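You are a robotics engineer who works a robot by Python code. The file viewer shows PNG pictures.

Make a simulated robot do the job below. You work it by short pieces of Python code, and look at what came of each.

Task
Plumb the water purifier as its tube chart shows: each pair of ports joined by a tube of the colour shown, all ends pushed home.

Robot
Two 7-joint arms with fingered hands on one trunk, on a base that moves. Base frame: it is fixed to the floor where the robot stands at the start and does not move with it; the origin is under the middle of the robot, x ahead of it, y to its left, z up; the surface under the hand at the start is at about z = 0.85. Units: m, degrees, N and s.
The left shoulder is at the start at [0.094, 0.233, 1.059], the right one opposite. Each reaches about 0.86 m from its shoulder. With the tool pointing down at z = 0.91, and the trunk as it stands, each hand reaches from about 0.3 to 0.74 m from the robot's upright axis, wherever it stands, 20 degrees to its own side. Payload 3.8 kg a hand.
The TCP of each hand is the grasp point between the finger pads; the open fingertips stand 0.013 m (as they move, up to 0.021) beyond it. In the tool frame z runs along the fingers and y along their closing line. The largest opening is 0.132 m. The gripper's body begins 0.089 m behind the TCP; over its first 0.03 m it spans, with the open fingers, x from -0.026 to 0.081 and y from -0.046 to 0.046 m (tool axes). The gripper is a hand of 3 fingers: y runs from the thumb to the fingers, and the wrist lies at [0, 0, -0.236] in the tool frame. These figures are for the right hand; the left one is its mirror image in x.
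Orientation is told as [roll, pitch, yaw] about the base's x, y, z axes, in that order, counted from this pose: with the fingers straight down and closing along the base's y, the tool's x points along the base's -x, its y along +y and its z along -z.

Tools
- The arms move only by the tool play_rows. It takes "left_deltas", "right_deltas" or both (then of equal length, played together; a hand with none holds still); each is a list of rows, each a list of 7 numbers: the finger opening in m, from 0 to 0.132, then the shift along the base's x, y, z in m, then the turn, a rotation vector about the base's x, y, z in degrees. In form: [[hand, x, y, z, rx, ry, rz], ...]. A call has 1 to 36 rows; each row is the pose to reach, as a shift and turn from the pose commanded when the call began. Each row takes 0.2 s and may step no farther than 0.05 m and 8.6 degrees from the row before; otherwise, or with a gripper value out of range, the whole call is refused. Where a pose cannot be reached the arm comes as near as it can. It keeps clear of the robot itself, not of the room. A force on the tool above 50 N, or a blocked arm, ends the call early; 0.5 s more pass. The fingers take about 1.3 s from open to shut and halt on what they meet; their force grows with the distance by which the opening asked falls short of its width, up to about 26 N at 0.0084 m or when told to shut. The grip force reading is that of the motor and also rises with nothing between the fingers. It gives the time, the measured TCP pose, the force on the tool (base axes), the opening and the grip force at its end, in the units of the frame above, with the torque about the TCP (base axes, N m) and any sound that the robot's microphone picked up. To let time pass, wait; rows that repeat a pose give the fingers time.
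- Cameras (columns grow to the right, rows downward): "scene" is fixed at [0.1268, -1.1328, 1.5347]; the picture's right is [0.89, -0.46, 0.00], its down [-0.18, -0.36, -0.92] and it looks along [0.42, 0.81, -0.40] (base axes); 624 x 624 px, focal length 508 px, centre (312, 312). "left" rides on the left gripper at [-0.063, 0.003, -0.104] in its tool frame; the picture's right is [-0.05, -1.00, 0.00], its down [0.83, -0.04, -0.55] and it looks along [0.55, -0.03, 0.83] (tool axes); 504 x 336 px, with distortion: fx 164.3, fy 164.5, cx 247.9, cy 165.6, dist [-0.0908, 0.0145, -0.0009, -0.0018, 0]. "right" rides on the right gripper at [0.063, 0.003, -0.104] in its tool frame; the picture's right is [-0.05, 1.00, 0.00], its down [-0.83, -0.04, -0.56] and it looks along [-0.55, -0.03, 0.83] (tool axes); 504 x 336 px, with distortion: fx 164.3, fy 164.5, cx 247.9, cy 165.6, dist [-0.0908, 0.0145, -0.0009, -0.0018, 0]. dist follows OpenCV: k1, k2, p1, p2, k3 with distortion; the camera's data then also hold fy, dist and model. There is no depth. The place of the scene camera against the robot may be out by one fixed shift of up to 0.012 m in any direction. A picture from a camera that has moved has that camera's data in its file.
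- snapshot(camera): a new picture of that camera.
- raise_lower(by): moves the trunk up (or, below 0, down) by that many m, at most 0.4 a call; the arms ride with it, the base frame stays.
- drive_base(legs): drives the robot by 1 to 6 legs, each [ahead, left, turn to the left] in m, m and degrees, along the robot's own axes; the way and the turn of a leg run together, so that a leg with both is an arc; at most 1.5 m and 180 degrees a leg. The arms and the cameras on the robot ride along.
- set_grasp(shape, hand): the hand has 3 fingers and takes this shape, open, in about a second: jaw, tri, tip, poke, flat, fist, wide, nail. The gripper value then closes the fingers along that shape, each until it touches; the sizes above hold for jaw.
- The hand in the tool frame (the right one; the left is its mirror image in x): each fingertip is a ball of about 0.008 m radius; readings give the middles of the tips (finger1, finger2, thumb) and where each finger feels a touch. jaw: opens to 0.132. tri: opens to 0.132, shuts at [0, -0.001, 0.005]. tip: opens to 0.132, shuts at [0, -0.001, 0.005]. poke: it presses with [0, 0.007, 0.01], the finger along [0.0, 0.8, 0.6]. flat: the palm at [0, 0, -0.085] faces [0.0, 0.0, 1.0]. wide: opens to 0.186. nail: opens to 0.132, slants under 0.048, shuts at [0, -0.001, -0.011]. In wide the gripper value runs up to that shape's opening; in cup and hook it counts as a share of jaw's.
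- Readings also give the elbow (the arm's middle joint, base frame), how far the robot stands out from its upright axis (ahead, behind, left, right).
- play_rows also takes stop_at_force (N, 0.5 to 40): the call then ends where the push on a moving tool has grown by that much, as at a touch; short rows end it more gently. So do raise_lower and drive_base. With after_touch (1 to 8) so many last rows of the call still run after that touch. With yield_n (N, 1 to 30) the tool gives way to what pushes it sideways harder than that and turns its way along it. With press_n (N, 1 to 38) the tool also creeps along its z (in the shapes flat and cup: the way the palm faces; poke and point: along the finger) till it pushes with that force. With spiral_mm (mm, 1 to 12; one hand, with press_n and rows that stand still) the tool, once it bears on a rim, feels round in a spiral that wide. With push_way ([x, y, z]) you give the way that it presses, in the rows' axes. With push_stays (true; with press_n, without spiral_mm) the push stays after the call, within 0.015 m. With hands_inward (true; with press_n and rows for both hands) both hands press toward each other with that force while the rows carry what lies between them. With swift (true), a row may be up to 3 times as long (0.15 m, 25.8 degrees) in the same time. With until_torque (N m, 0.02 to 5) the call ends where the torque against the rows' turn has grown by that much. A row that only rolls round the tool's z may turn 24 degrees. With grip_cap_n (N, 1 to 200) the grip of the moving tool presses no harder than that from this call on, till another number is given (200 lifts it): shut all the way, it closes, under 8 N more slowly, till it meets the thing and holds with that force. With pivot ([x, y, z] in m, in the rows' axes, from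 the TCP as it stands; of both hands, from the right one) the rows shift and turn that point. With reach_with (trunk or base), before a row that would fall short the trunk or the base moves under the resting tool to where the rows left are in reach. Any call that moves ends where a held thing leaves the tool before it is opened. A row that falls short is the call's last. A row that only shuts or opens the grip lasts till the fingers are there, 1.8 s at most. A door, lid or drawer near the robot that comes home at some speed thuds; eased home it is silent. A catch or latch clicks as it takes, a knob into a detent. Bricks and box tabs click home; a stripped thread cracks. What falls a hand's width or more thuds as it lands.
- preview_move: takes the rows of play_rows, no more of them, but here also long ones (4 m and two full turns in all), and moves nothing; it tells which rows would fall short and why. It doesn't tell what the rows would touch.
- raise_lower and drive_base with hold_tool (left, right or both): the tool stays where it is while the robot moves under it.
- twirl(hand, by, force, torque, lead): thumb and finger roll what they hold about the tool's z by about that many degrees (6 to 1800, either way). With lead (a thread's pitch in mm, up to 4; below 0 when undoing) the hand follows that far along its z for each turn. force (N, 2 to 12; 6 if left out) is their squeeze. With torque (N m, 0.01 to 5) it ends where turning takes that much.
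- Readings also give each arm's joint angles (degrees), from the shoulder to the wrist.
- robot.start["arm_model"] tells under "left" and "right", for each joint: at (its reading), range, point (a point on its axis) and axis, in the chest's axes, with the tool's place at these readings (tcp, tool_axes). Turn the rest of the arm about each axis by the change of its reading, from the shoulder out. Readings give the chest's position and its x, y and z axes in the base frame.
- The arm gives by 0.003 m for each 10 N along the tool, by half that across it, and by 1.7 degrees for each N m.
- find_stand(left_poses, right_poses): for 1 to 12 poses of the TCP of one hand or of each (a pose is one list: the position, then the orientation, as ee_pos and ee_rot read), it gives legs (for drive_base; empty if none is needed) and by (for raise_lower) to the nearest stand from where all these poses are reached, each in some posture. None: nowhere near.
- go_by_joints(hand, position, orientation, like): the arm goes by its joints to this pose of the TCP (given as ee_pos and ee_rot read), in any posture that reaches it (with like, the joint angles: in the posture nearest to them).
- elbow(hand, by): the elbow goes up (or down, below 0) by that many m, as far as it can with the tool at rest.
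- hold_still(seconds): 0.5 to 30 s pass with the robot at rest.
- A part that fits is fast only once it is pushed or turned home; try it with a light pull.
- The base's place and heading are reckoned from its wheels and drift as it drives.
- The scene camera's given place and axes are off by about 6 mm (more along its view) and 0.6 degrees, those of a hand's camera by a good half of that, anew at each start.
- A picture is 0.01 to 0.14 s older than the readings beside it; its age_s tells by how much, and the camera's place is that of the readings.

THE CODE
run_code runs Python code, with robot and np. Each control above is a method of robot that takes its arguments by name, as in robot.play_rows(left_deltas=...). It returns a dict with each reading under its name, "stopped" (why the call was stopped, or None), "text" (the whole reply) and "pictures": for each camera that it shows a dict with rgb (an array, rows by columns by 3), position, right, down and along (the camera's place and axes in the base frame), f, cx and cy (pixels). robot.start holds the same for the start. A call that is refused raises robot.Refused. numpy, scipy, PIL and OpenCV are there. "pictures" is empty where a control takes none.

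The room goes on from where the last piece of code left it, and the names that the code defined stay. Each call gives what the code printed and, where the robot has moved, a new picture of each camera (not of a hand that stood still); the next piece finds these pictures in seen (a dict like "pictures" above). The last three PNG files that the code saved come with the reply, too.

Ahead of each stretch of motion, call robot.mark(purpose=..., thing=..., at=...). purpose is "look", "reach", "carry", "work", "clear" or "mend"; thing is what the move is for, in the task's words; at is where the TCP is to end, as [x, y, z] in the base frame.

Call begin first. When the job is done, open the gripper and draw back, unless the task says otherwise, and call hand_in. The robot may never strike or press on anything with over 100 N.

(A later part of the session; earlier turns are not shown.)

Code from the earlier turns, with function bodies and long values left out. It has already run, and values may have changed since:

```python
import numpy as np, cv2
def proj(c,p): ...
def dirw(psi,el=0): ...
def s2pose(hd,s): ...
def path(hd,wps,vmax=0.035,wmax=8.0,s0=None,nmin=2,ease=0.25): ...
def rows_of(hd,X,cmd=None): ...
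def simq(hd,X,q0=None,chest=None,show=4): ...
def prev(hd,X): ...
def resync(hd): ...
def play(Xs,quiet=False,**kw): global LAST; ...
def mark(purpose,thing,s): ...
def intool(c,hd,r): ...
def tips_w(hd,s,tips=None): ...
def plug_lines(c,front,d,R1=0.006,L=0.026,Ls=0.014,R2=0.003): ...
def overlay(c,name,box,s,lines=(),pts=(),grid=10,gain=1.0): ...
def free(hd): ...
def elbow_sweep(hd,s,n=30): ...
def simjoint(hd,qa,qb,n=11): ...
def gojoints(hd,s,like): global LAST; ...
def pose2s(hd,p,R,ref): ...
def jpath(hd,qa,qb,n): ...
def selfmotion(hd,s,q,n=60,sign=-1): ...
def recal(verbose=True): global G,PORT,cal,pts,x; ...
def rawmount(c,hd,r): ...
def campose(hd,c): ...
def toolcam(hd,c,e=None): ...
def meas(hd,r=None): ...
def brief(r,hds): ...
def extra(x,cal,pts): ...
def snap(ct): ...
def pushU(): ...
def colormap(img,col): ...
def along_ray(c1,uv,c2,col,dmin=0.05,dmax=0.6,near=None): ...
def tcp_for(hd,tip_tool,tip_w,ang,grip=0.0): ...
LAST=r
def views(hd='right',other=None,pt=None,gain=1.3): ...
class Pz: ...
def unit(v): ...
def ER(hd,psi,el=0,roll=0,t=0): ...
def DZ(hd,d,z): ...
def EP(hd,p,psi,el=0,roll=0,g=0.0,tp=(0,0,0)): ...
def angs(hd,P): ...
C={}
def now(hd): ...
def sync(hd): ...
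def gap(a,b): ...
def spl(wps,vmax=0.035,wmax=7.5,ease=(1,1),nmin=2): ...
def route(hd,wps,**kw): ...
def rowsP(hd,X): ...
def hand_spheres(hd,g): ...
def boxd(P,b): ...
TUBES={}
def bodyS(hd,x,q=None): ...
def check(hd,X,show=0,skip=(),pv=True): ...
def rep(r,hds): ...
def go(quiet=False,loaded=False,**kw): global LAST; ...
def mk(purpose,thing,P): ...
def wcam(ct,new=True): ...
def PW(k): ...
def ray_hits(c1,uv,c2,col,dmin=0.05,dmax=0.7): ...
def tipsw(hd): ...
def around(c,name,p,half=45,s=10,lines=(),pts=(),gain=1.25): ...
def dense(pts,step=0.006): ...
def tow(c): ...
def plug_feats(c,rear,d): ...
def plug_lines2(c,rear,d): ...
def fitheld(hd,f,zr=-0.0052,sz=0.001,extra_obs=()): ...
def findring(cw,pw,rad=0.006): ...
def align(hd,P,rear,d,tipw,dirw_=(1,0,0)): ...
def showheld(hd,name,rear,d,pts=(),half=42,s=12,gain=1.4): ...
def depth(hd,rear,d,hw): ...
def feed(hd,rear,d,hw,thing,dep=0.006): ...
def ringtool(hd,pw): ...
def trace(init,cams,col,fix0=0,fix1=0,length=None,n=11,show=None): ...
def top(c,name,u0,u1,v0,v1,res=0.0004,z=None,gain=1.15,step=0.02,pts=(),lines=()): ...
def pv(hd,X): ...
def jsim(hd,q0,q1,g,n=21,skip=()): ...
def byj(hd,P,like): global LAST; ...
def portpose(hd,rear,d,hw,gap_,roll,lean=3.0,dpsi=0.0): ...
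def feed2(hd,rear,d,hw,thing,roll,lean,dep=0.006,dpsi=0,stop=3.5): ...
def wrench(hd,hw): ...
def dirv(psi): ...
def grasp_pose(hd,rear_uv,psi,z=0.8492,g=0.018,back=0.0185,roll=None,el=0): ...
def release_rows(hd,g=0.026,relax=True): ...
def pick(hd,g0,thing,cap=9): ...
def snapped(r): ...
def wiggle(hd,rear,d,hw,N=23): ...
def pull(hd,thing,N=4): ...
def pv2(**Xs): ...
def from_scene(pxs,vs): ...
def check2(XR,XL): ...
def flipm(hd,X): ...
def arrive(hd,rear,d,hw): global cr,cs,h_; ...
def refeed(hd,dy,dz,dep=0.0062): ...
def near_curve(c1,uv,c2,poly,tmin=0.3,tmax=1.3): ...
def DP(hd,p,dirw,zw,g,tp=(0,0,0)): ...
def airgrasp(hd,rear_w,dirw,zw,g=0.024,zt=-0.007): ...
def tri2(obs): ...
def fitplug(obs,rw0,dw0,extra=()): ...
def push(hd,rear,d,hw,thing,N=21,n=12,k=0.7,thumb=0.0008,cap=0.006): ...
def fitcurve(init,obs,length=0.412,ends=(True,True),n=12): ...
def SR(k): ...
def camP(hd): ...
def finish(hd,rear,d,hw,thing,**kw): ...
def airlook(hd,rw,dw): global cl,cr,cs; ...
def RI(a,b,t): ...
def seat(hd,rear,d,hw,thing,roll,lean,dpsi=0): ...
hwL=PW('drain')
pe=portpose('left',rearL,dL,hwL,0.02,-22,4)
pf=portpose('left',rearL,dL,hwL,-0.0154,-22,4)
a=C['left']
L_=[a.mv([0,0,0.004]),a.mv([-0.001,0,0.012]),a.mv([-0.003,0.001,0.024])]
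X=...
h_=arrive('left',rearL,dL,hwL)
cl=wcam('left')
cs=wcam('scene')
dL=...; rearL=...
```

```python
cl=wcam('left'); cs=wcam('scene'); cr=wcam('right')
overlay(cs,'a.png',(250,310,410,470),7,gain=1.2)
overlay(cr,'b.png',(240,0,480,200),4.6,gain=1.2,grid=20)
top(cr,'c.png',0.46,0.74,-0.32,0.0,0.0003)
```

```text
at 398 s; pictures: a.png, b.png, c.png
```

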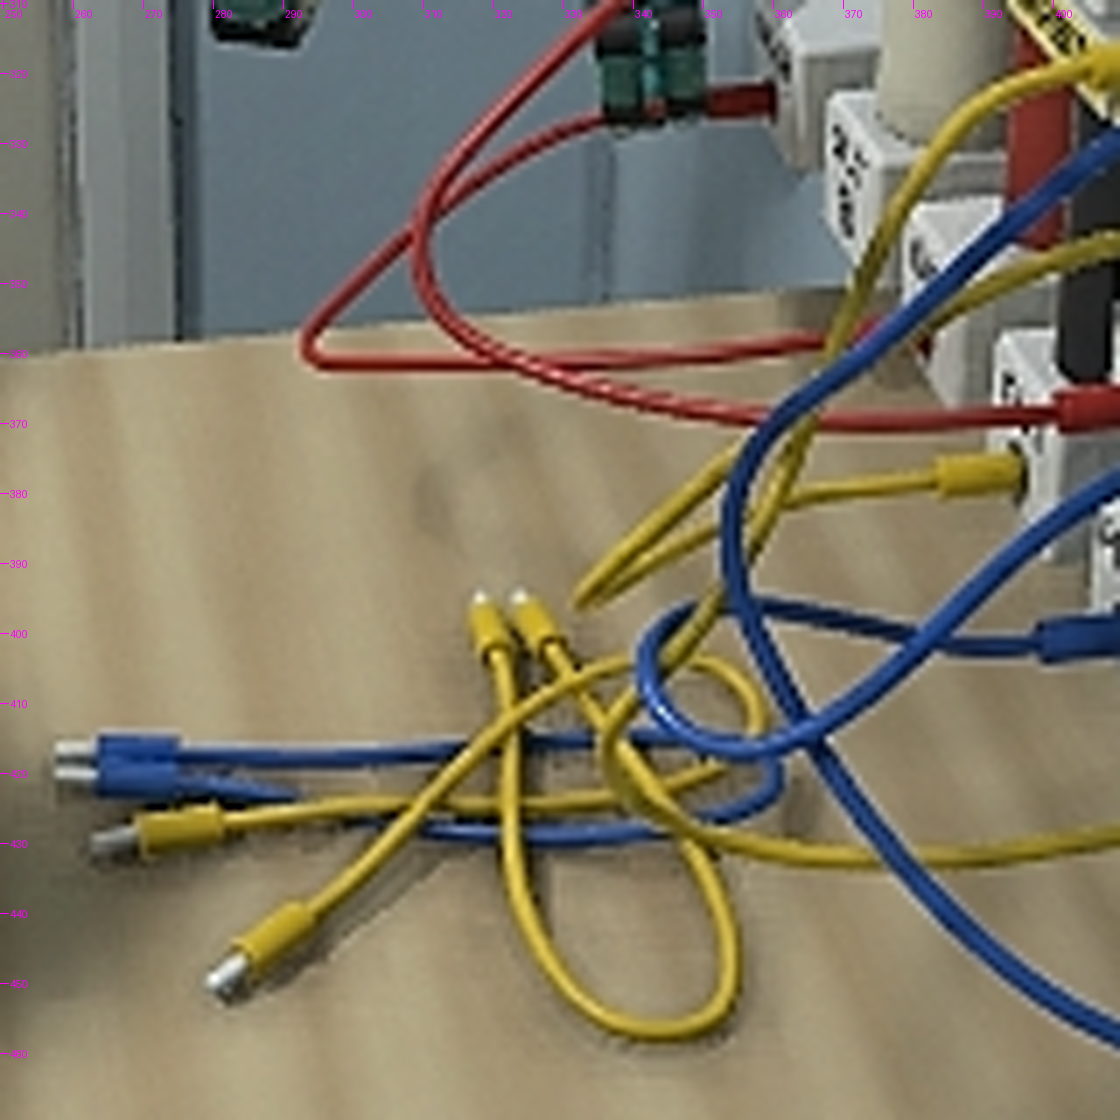

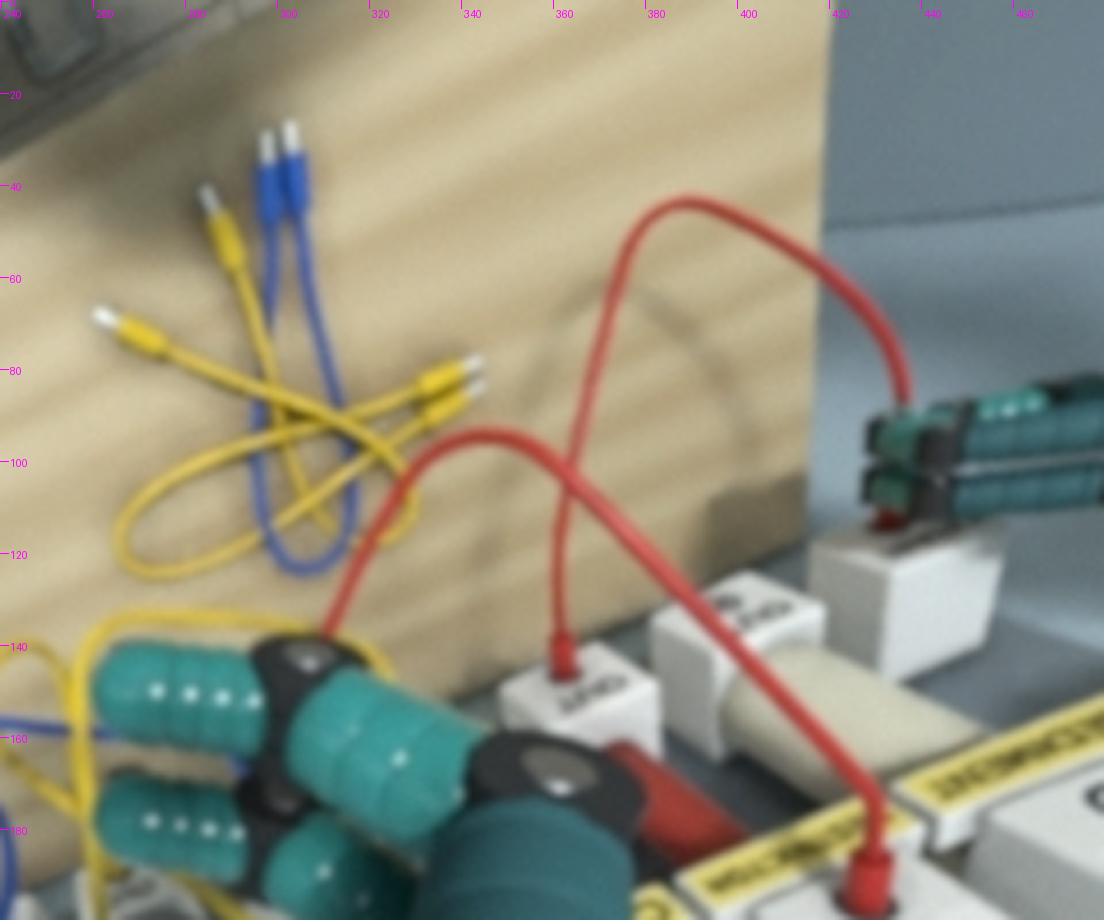

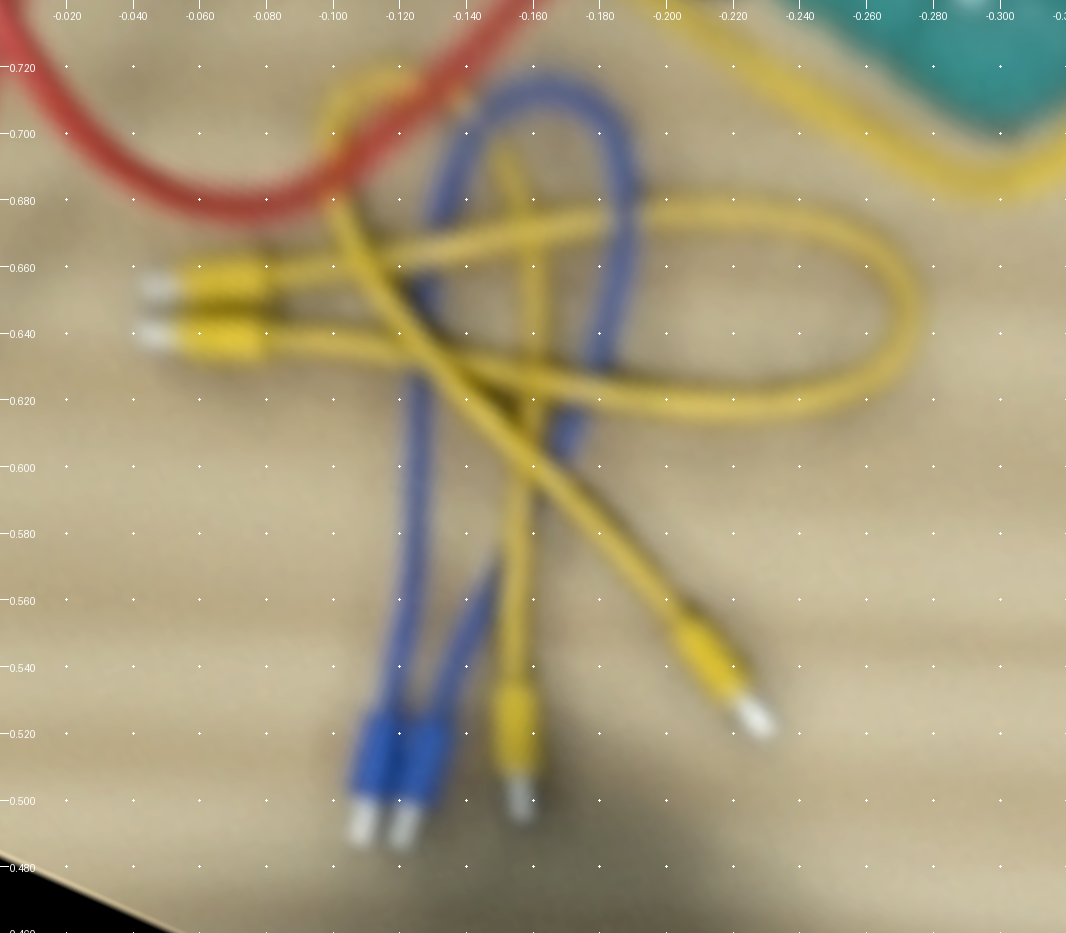

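```python
sa=np.array([(820,343),(700,353),(600,360),(420,366),(325,364),(307,345),(330,305),(390,250),(460,190),(530,145),(595,122)])/7+[250,310]-0.5
ra=np.array([(560,625),(561,530),(585,400),(610,295),(640,230),(690,203),(750,228),(820,268),(875,325),(902,395)])/4.6+[240,0]-0.5
init=np.array([SR('res_out'),[0.70,-0.08,0.96],[0.63,-0.06,0.94],[0.595,0.0,0.93],[0.63,0.07,0.94],[0.70,0.095,0.96],SR('drain')])
TUBES['R2']=fitcurve(init,[(cs,sa,0.7),(cr,ra,1.0)])
# right
hvR=grasp_pose('right',(0.550,-0.205),-138,z=0.877)
b=C['right']=Pz(now('right').p,C['right'].R,C['right'].g)
XR=spl([b,EP('right',[0.50,-0.275,1.08],-75,0,2,0.02),EP('right',[0.515,-0.235,0.95],-122,0,2,0.019),Pz(hvR.p+[-0.012,-0.011,0.016],hvR.R,0.018),hvR],vmax=0.03)
check('right',XR+[hvR.mv([0,0,-0.028])],pv=False); flipm('right',XR)
# left
R_=release_rows('left'); a=R_[-1]
w1=a.mv(-a.R[:,2]*0.03+[-0.006,0,0])
wL=DP('left',[0.545,0.06,1.04],[0.45,0.1,-0.88],[-0.15,-0.92,-0.3],0.026)
XL=R_+spl([a,w1,Pz([0.65,0.115,1.035],RI(a,wL,0.4),0.026),wL],vmax=0.03)
check('left',XL,pv=False); check2(XR,XL); print(len(XR),len(XL)); print(pv2(right=XR,left=XL)[:400])
```

```text
cost 7.5 [[0.753, -0.082, 0.968], [0.716, -0.078, 0.965], [0.681, -0.066, 0.959], [0.65, -0.047, 0.951], [0.621, -0.026, 0.941], [0.594, -0.002, 0.93], [0.592, 0.034, 0.926], [0.619, 0.058, 0.936], [0.647, 0.08, 0.947], [0.679, 0.095, 0.958], [0.715, 0.102, 0.966], [0.753, 0.099, 0.968]]
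right rows 19 margin 12 ikerr 0.0 q end [96, 39, -93, 110, 83, -72, 140] {'table': (0.001, 18, 18), 'R1': (0.003, 18, 35)}
flip margin 39 at 2
left rows 17 margin 34 ikerr 0.0 q end [78, 91, -90, 104, 1, 70, 130] {'unit': (0.009, 1, 39), 'R2': (0.004, 0, 18)}
arm gap min 0.193 at 17
18 17
every row is in reach
left fingertips at the last pose, as now bent (base frame): [[0.541, -0.082, 1.054], [0.553, -0.083, 1.033], [0.535, -0.073, 1.037]]
right fingertips at the last pose, as now bent (base frame): [[0.506, -0.347, 0.888], [0.485, -0.357, 0.887], [0.479, -0.319, 0.888]]
at 398 s; pictures: scene
```

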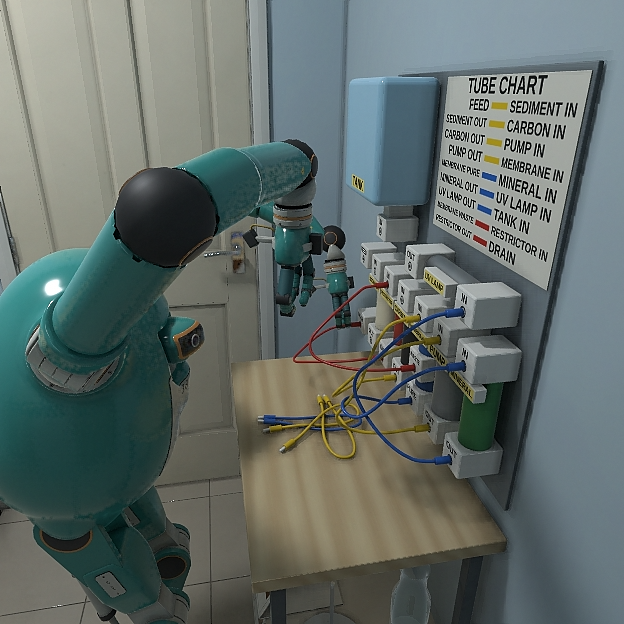

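```python
mk('reach','yellow tube for SEDIMENT OUT to CARBON IN',hvR)
r=go(right=XR,left=XL+[XL[-1]]*(len(XR)-len(XL)),loaded=True)
cl=wcam('left'); cr=wcam('right'); cs=wcam('scene')
top(cr,'c.png',0.50,0.61,-0.26,-0.14,0.00012,step=0.01,pts=[(0.550,-0.205)])
```

```text
left t 402.7 p [0.5435 0.0612 1.0394] ang [ 12.1 -62.4 -63.1] err [-1.5  1.2 -0.6] F [-0.3  0.2 -0.6] Fm  w 0.0249 gf 0.0 q [95, 90, -112, 104, 7, 70, 122]
right t 402.7 p [ 0.5601 -0.1933  0.8769] ang [-137.7   -0.5    1.8] err [-3.6 -0.7 -0.1] F [ 0.7  0.2 -0.4] Fm  w 0.0182 gf 0.1 q [131, 28, -130, 112, 113, -35, 132]
at 403 s; pictures: scene, right, left, c.png
```

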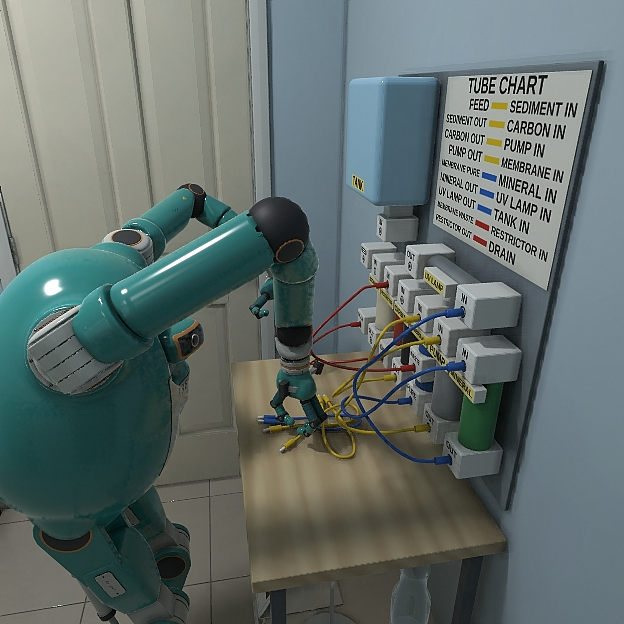

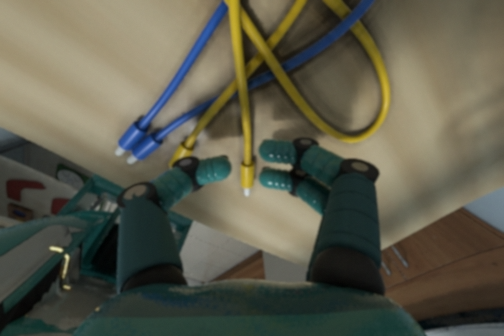

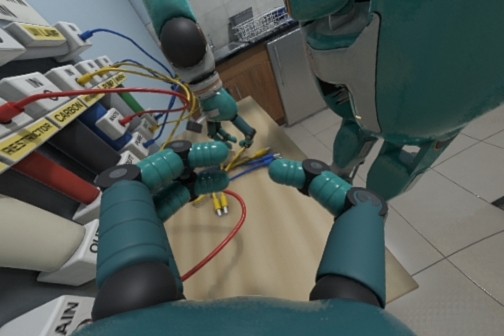

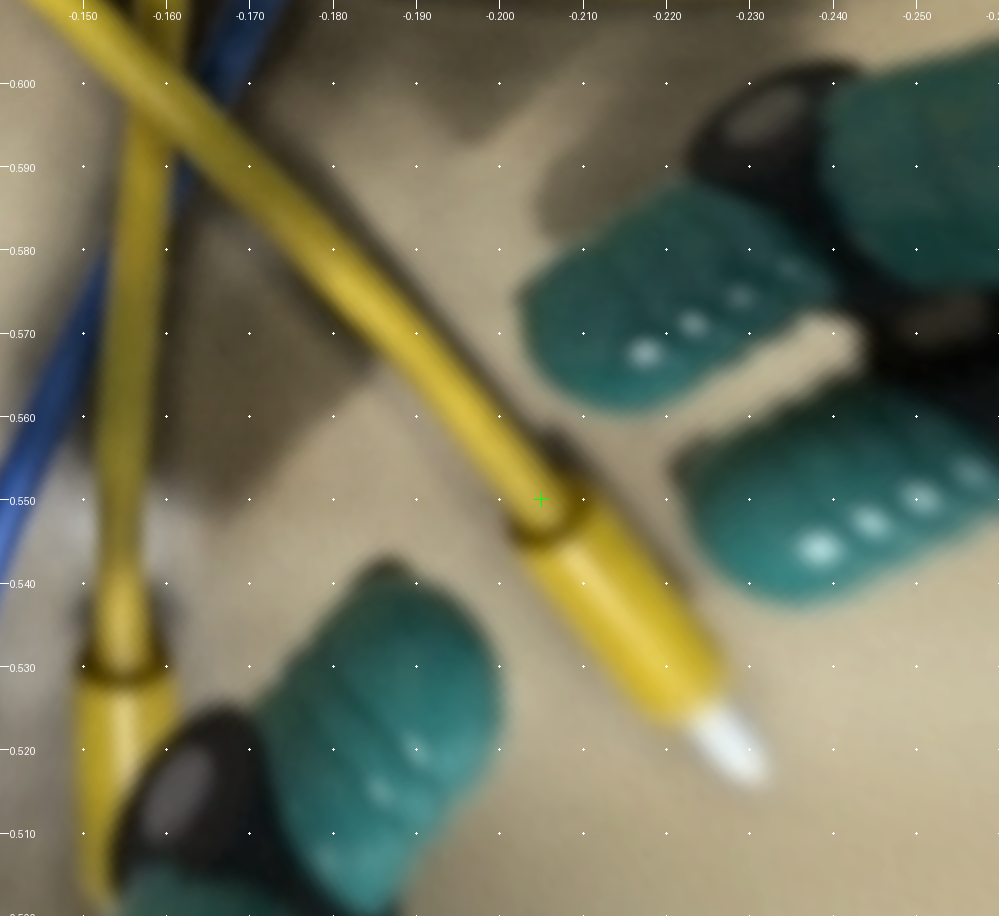

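```python
px=proj(cr,np.array([0.5487,-0.206,0.8563])); print(px)
print(tri2([(cr,px),(cs,(293.2,440.0))]))
px=proj(cr,np.array([0.5165,-0.2315,0.8563])); print(tri2([(cr,px),(cs,(279.5,450.3))]))
px=proj(cr,np.array([0.572,-0.186,0.8563])); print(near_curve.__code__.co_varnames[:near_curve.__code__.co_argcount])
```

```text
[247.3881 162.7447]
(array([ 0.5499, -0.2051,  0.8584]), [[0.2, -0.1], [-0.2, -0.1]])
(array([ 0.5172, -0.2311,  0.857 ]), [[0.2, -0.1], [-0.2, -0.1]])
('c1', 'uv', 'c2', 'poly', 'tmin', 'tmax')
at 403 s; pictures: none, as the robot has not moved
```

```python
m=now('right'); C['right']=Pz(m.p,C['right'].R,C['right'].g)
r=pick('right',grasp_pose('right',(0.5497,-0.2052),-139.5,g=0.018,z=0.8497),'yellow tube for SEDIMENT OUT to CARBON IN')
```

```text
right t 404.2 p [ 0.5641 -0.1913  0.8499] ang [-139.1   -0.5    1.7] err [0.3 1.9 0.2] F [ 0.9 -0.5  0.1] Fm  w 0.0183 gf 0.1 q [129, 25, -133, 110, 112, -31, 134]
right t 406.5 p [ 0.5647 -0.1908  0.8477] ang [-139.1   -0.4    1.6] err [ 1.   2.4 -2. ] F [-0.5 -0.7  1.1] Fm [ 0.3 -0.1  1.1] w 0.0 gf 8.8 q [129, 24, -133, 110, 112, -31, 135]
   tips [[0.012, 0.0064, -0.0099], [-0.0119, 0.0055, -0.0105], [0.0001, -0.0114, -0.0108]] touch [None, None, [0.0002, -0.0114, -0.0033]]
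at 407 s; pictures: scene, right, a.png
```

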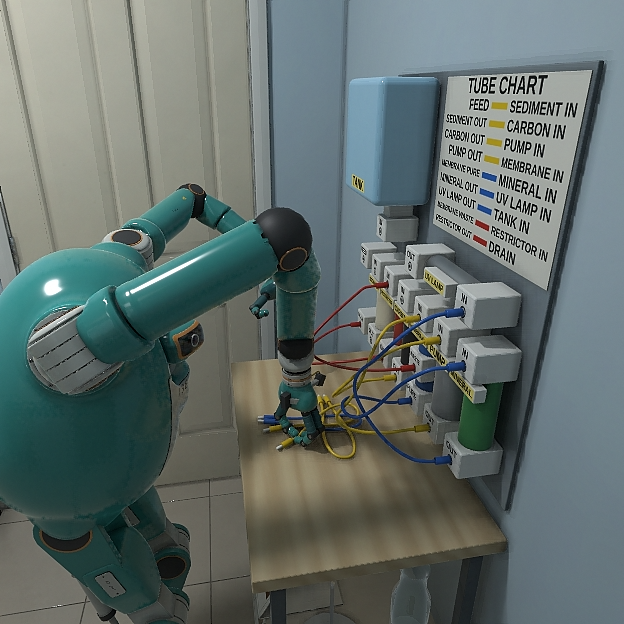

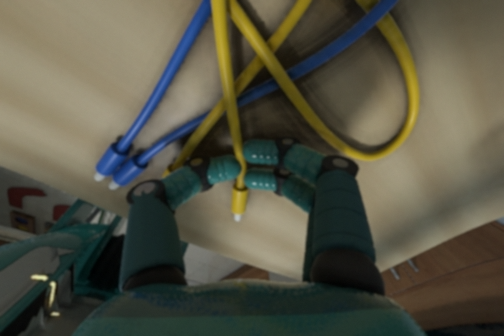

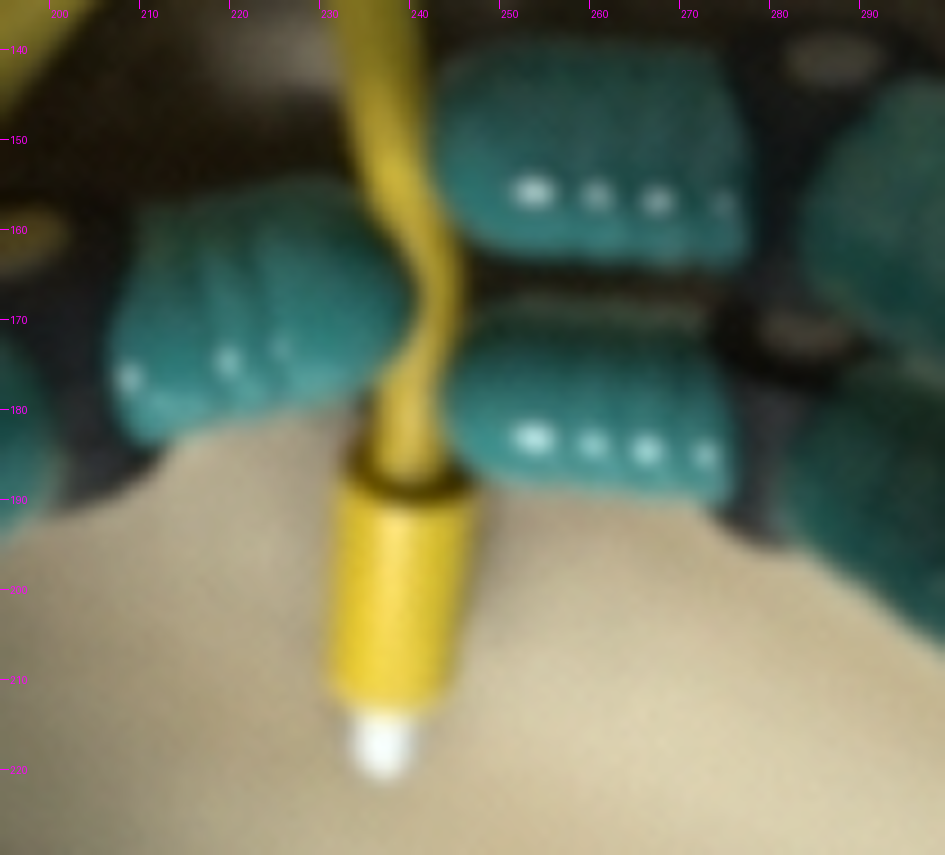

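```python
a=now('right'); a.g=0; C['right']=a
L_=[a.mv([0,0,0.004]),a.mv([-0.002,-0.001,0.012]),a.mv([-0.007,-0.004,0.024])]
p1=EP('right',[0.528,-0.22,0.94],-125,0,2,0); p2=EP('right',[0.512,-0.238,1.04],-95,0,2,0); p3=EP('right',[0.525,-0.24,1.15],-50,0,1,0); p4=EP('right',[0.56,-0.235,1.255],-5,2,0,0)
X=L_+spl([L_[-1],p1,p2,p3,p4],vmax=0.024,ease=(0,1))
check('right',X,pv=False); flipm('right',X); check2(X,[C['left']]); print(len(X),pv2(right=X)[:30]); print([tuple(x.p.round(3)) for x in X][8:16])
```

```text
right rows 24 margin 11 ikerr 0.0 q end [134, 56, -76, 94, 127, -104, -13] {'table': (0.004, 0, 18), 'R1': (0.003, 0, 35)}
flip margin 50 at 15
arm gap min 0.196 at 3
24 every row is in reach
right fi
[(np.float64(0.516), np.float64(-0.233), np.float64(0.999)), (np.float64(0.513), np.float64(-0.237), np.float64(1.023)), (np.float64(0.512), np.float64(-0.238), np.float64(1.044)), (np.float64(0.513), np.float64(-0.239), np.float64(1.064)), (np.float64(0.514), np.float64(-0.239), np.float64(1.083)), (np.float64(0.517), np.float64(-0.24), np.float64(1.1)), (np.float64(0.519), np.float64(-0.24), np.float64(1.118)), (np.float64(0.522), np.float64(-0.24), np.float64(1.135))]
at 407 s; pictures: scene
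```

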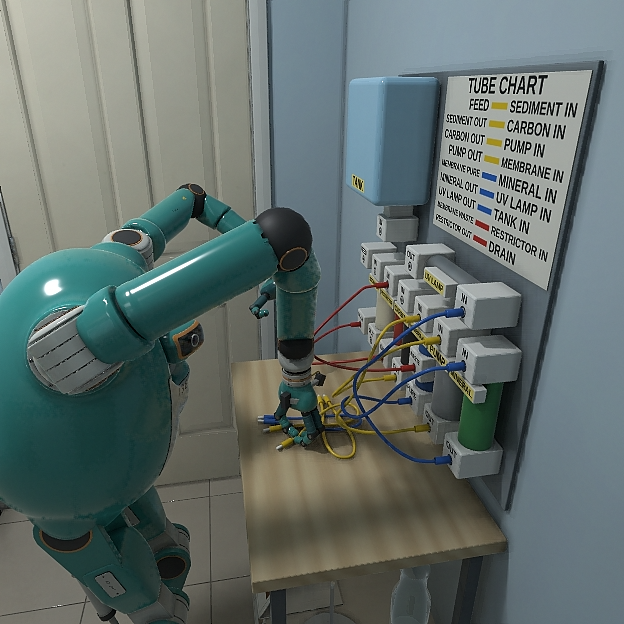

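```python
mk('carry','yellow tube for SEDIMENT OUT to CARBON IN',p4)
Xp=X
r=go(right=Xp[:14],loaded=True); C['right'].g=0
cl=wcam('left'); cr=wcam('right'); cs=wcam('scene')
overlay(cs,'a.png',(235,300,395,470),6.5,gain=1.2); overlay(cl,'b.png',(170,60,330,230),6.5,gain=1.2)
```

```text
right t 409.8 p [ 0.5166 -0.2412  1.1011] ang [-71.2   0.1   1.9] err [ 0.  -1.6  0.7] F [-0.3  0.2  0.2] Fm  w 0.0 gf 9.0 q [145, 60, -109, 123, 128, -68, 56]
   tips [[0.012, 0.0064, -0.0099], [-0.0117, 0.006, -0.0096], [0.0001, -0.0114, -0.0108]] touch None
  >> heard: thud
at 413 s; pictures: scene, right, a.png, b.png
```

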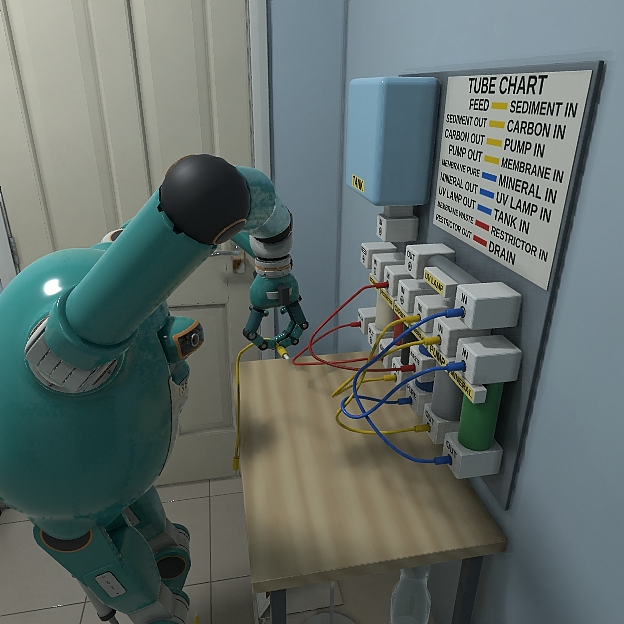

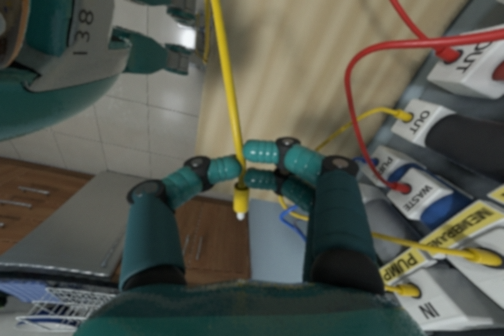

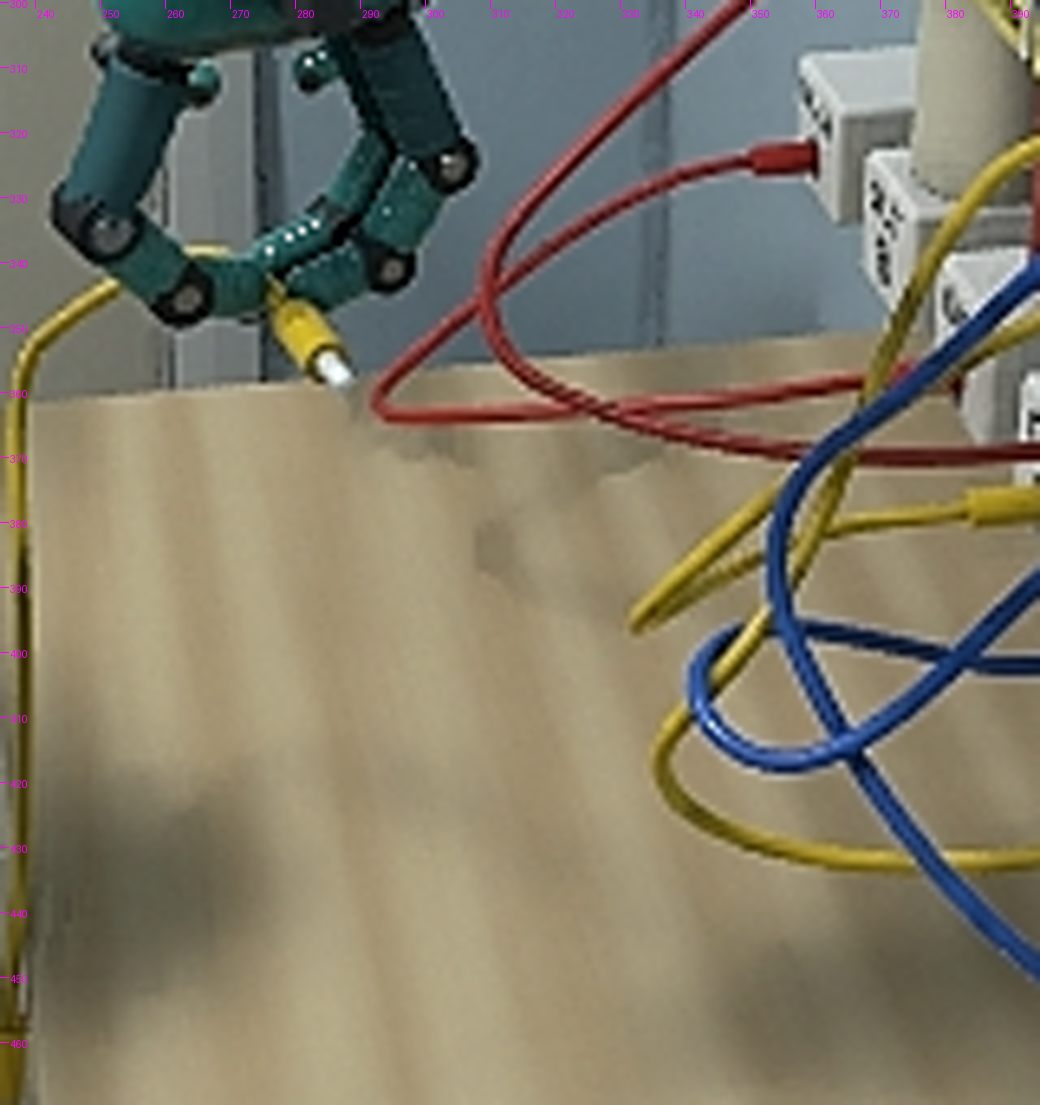

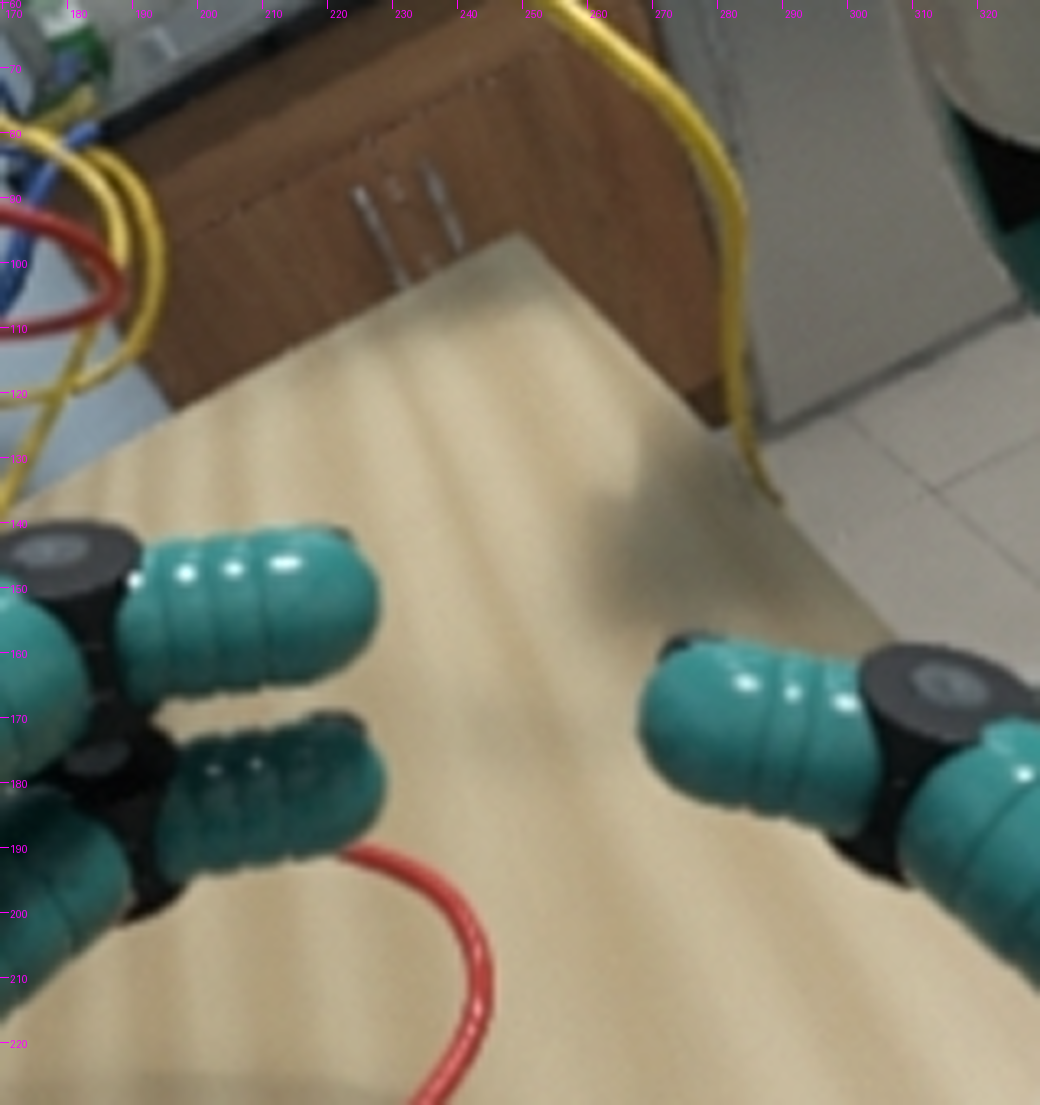

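```python
overlay(cs,'a.png',(90,480,330,624),4.6,gain=1.6,grid=20)
overlay(cr,'b.png',(90,0,260,130),6.5,gain=1.3,grid=20)
overlay(cl,'c.png',(280,60,504,336),4,gain=1.2,grid=20)
print(LAST['text'])
```

```text
clock: 409.8
left_ee_pos: [0.5384, -0.089, 1.0394]
left_ee_rot: [63.3, -62.5, 176.2]
left_contact_force: [-0.4, -0.2, 0.0]
left_moment: [-0.01, -0.03, -0.04]
left_gripper_width: 0.0249
left_finger_force: 0.1
left_shape: nail
left_fingertips: [[-0.0116, 0.0207, -0.0114], [0.0118, 0.0212, -0.0118], [-0.0001, -0.0224, -0.0121]]
left_joint angles: [96.5, 89.5, -114.7, 103.4, 7.8, 70.7, 121.3]
left_elbow: [0.4456, 0.262, 1.2562]
right_ee_pos: [0.4318, -0.3719, 1.0999]
right_ee_rot: [1.8, 0.1, -86.9]
right_contact_force: [-0.2, 0.3, 0.2]
right_moment: [-0.04, 0.0, 0.0]
right_gripper_width: 0.0
right_finger_force: 9.0
right_shape: nail
right_fingertips: [[0.012, 0.0064, -0.0099], [-0.0117, 0.006, -0.0096], [0.0001, -0.0114, -0.0108]]
right_joint angles: [145.2, 60.1, -109.2, 122.8, 127.5, -67.5, 56.3]
right_elbow: [0.2558, -0.6001, 1.4261]
right joints allow a turn about the tool's z of: [140.0, -240.0]
trunk travel left (down, up): [-0.47, 0.011]
robot x, y, heading: [0.1404, -0.1955, -15.8]
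stands out: [0.461, 0.28, 0.596, 0.434]
chest position: [0.1316, -0.191, 1.1743]
chest axes: [[0.9484, -0.2657, -0.1729], [0.2697, 0.9629, 0.0001], [0.1665, -0.0467, 0.9849]]
heard: thud
at 413 s; pictures: a.png, b.png, c.png
```

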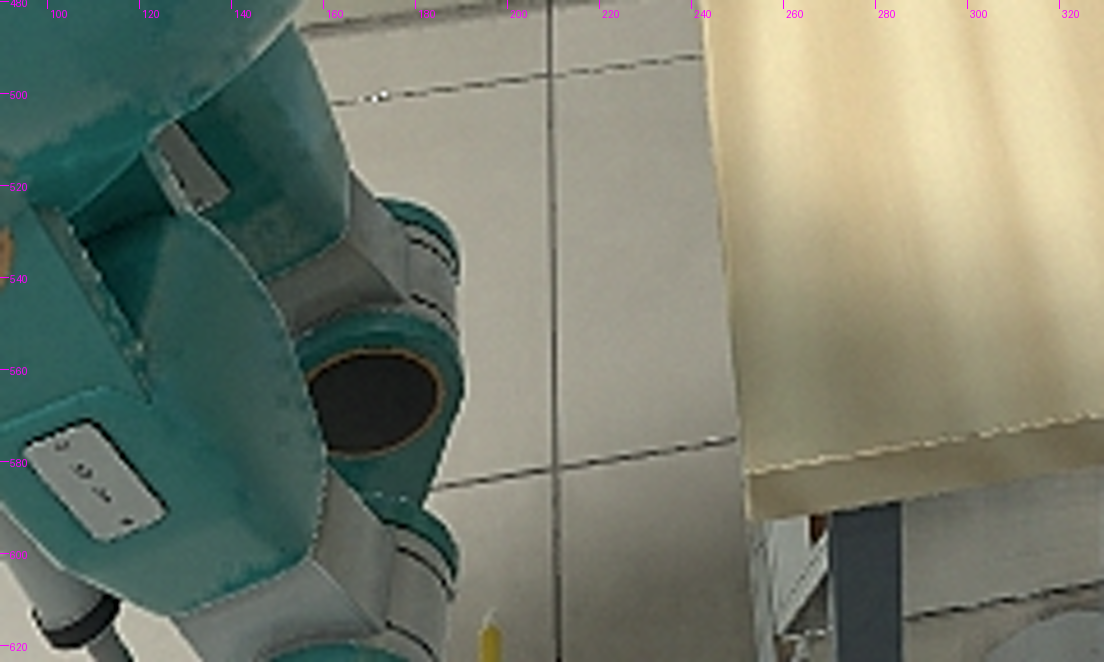

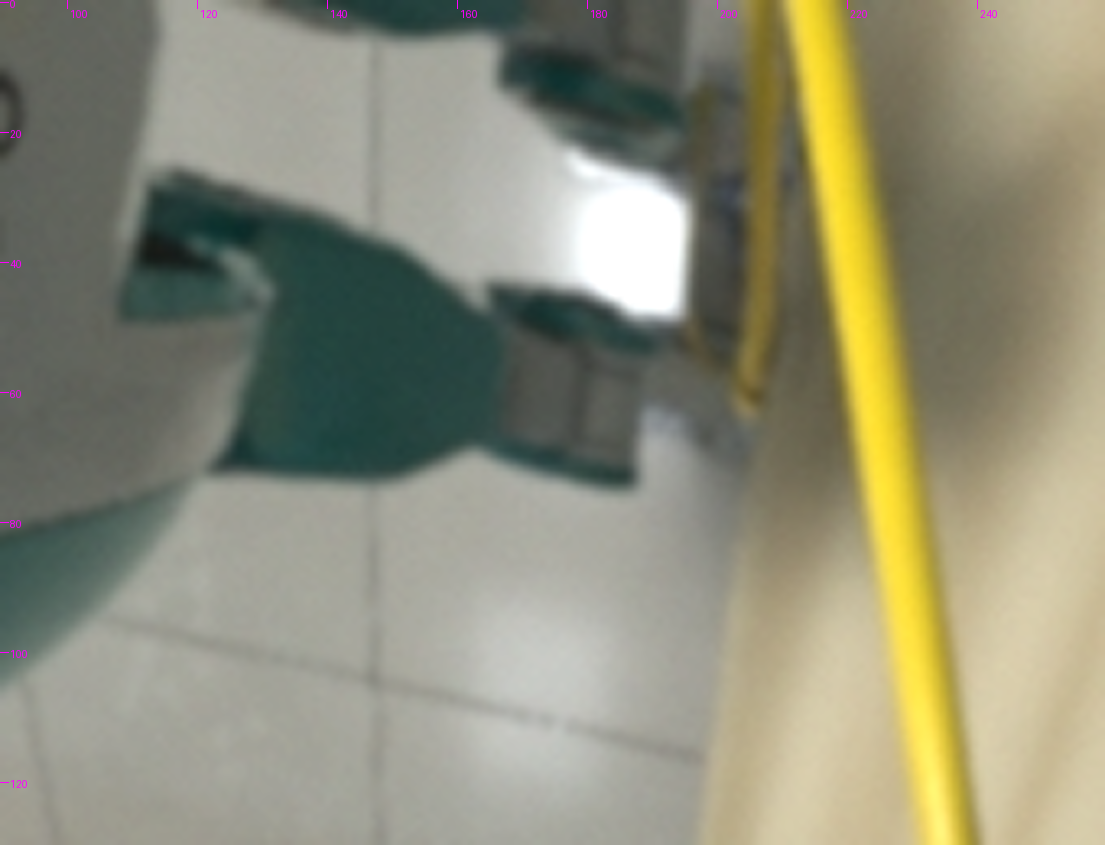

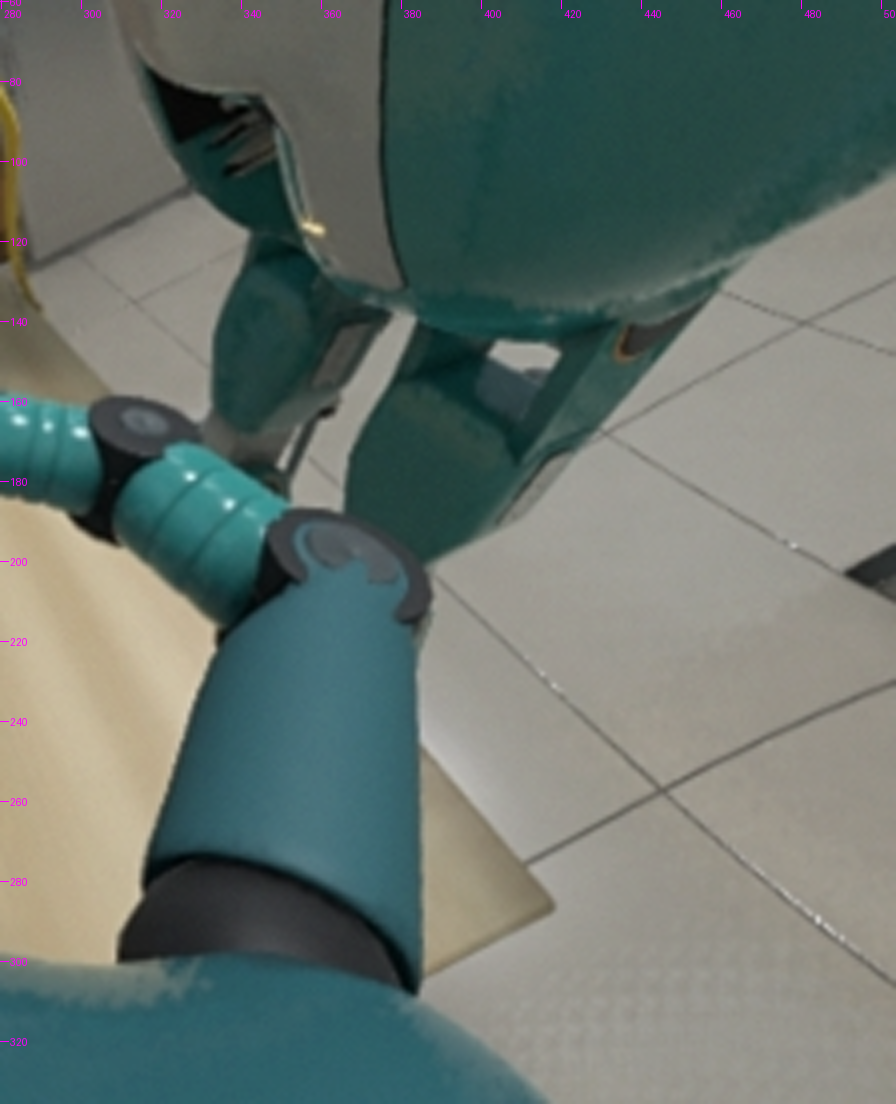

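```python
mk('carry','yellow tube for SEDIMENT OUT to CARBON IN',p4)
p4=EP('right',[0.575,-0.235,1.255],0,2,0,0)
X=spl([C['right'],EP('right',[0.532,-0.24,1.18],-42,0,1,0),p4],vmax=0.02)
wL2=DP('left',[0.535,-0.075,1.0],[0.35,0.05,-0.93],[-0.2,-0.95,-0.15],0.026)
C['left']=Pz(now('left').p,C['left'].R,0.026)
XL=spl([C['left'],wL2],vmax=0.02); XL=[C['left']]*(len(X)-len(XL))+XL
check('right',X,pv=False); check('left',XL,pv=False); check2(X,XL)
r=go(right=X,left=XL,loaded=True); C['right'].g=0
cl=wcam('left'); cr=wcam('right'); cs=wcam('scene')
overlay(cs,'a.png',(230,250,350,430),6,gain=1.2); overlay(cl,'b.png',(190,70,330,230),6.5,gain=1.2); overlay(cr,'c.png',(170,0,290,130),8,gain=1.2)
```

```text
right rows 12 margin 11 ikerr 0.0 q end [134, 55, -78, 91, 126, -104, -20] {}
left rows 12 margin 33 ikerr 0.0 q end [79, 75, -95, 111, 9, 49, 126] {}
arm gap min 0.256 at 7
left t 418.2 p [ 0.5348 -0.0753  1.0009] ang [  7.9 -69.1 -68.6] err [-0.2 -0.3  0.9] F [-0.1 -0.1  0.1] Fm  w 0.0249 gf 0.1 q [90, 74, -110, 112, 20, 51, 116]
right t 418.2 p [ 0.5742 -0.2357  1.2547] ang [-0.2  2.1  0.1] err [-0.8 -0.7 -0.3] F [0.6 1.4 0.3] Fm  w 0.0 gf 8.9 q [141, 57, -90, 92, 131, -98, -24]
   tips [[0.012, 0.0064, -0.0099], [-0.0117, 0.006, -0.0096], [0.0001, -0.0114, -0.0108]] touch None
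at 422 s; pictures: scene, right, left, a.png, b.png, c.png
```

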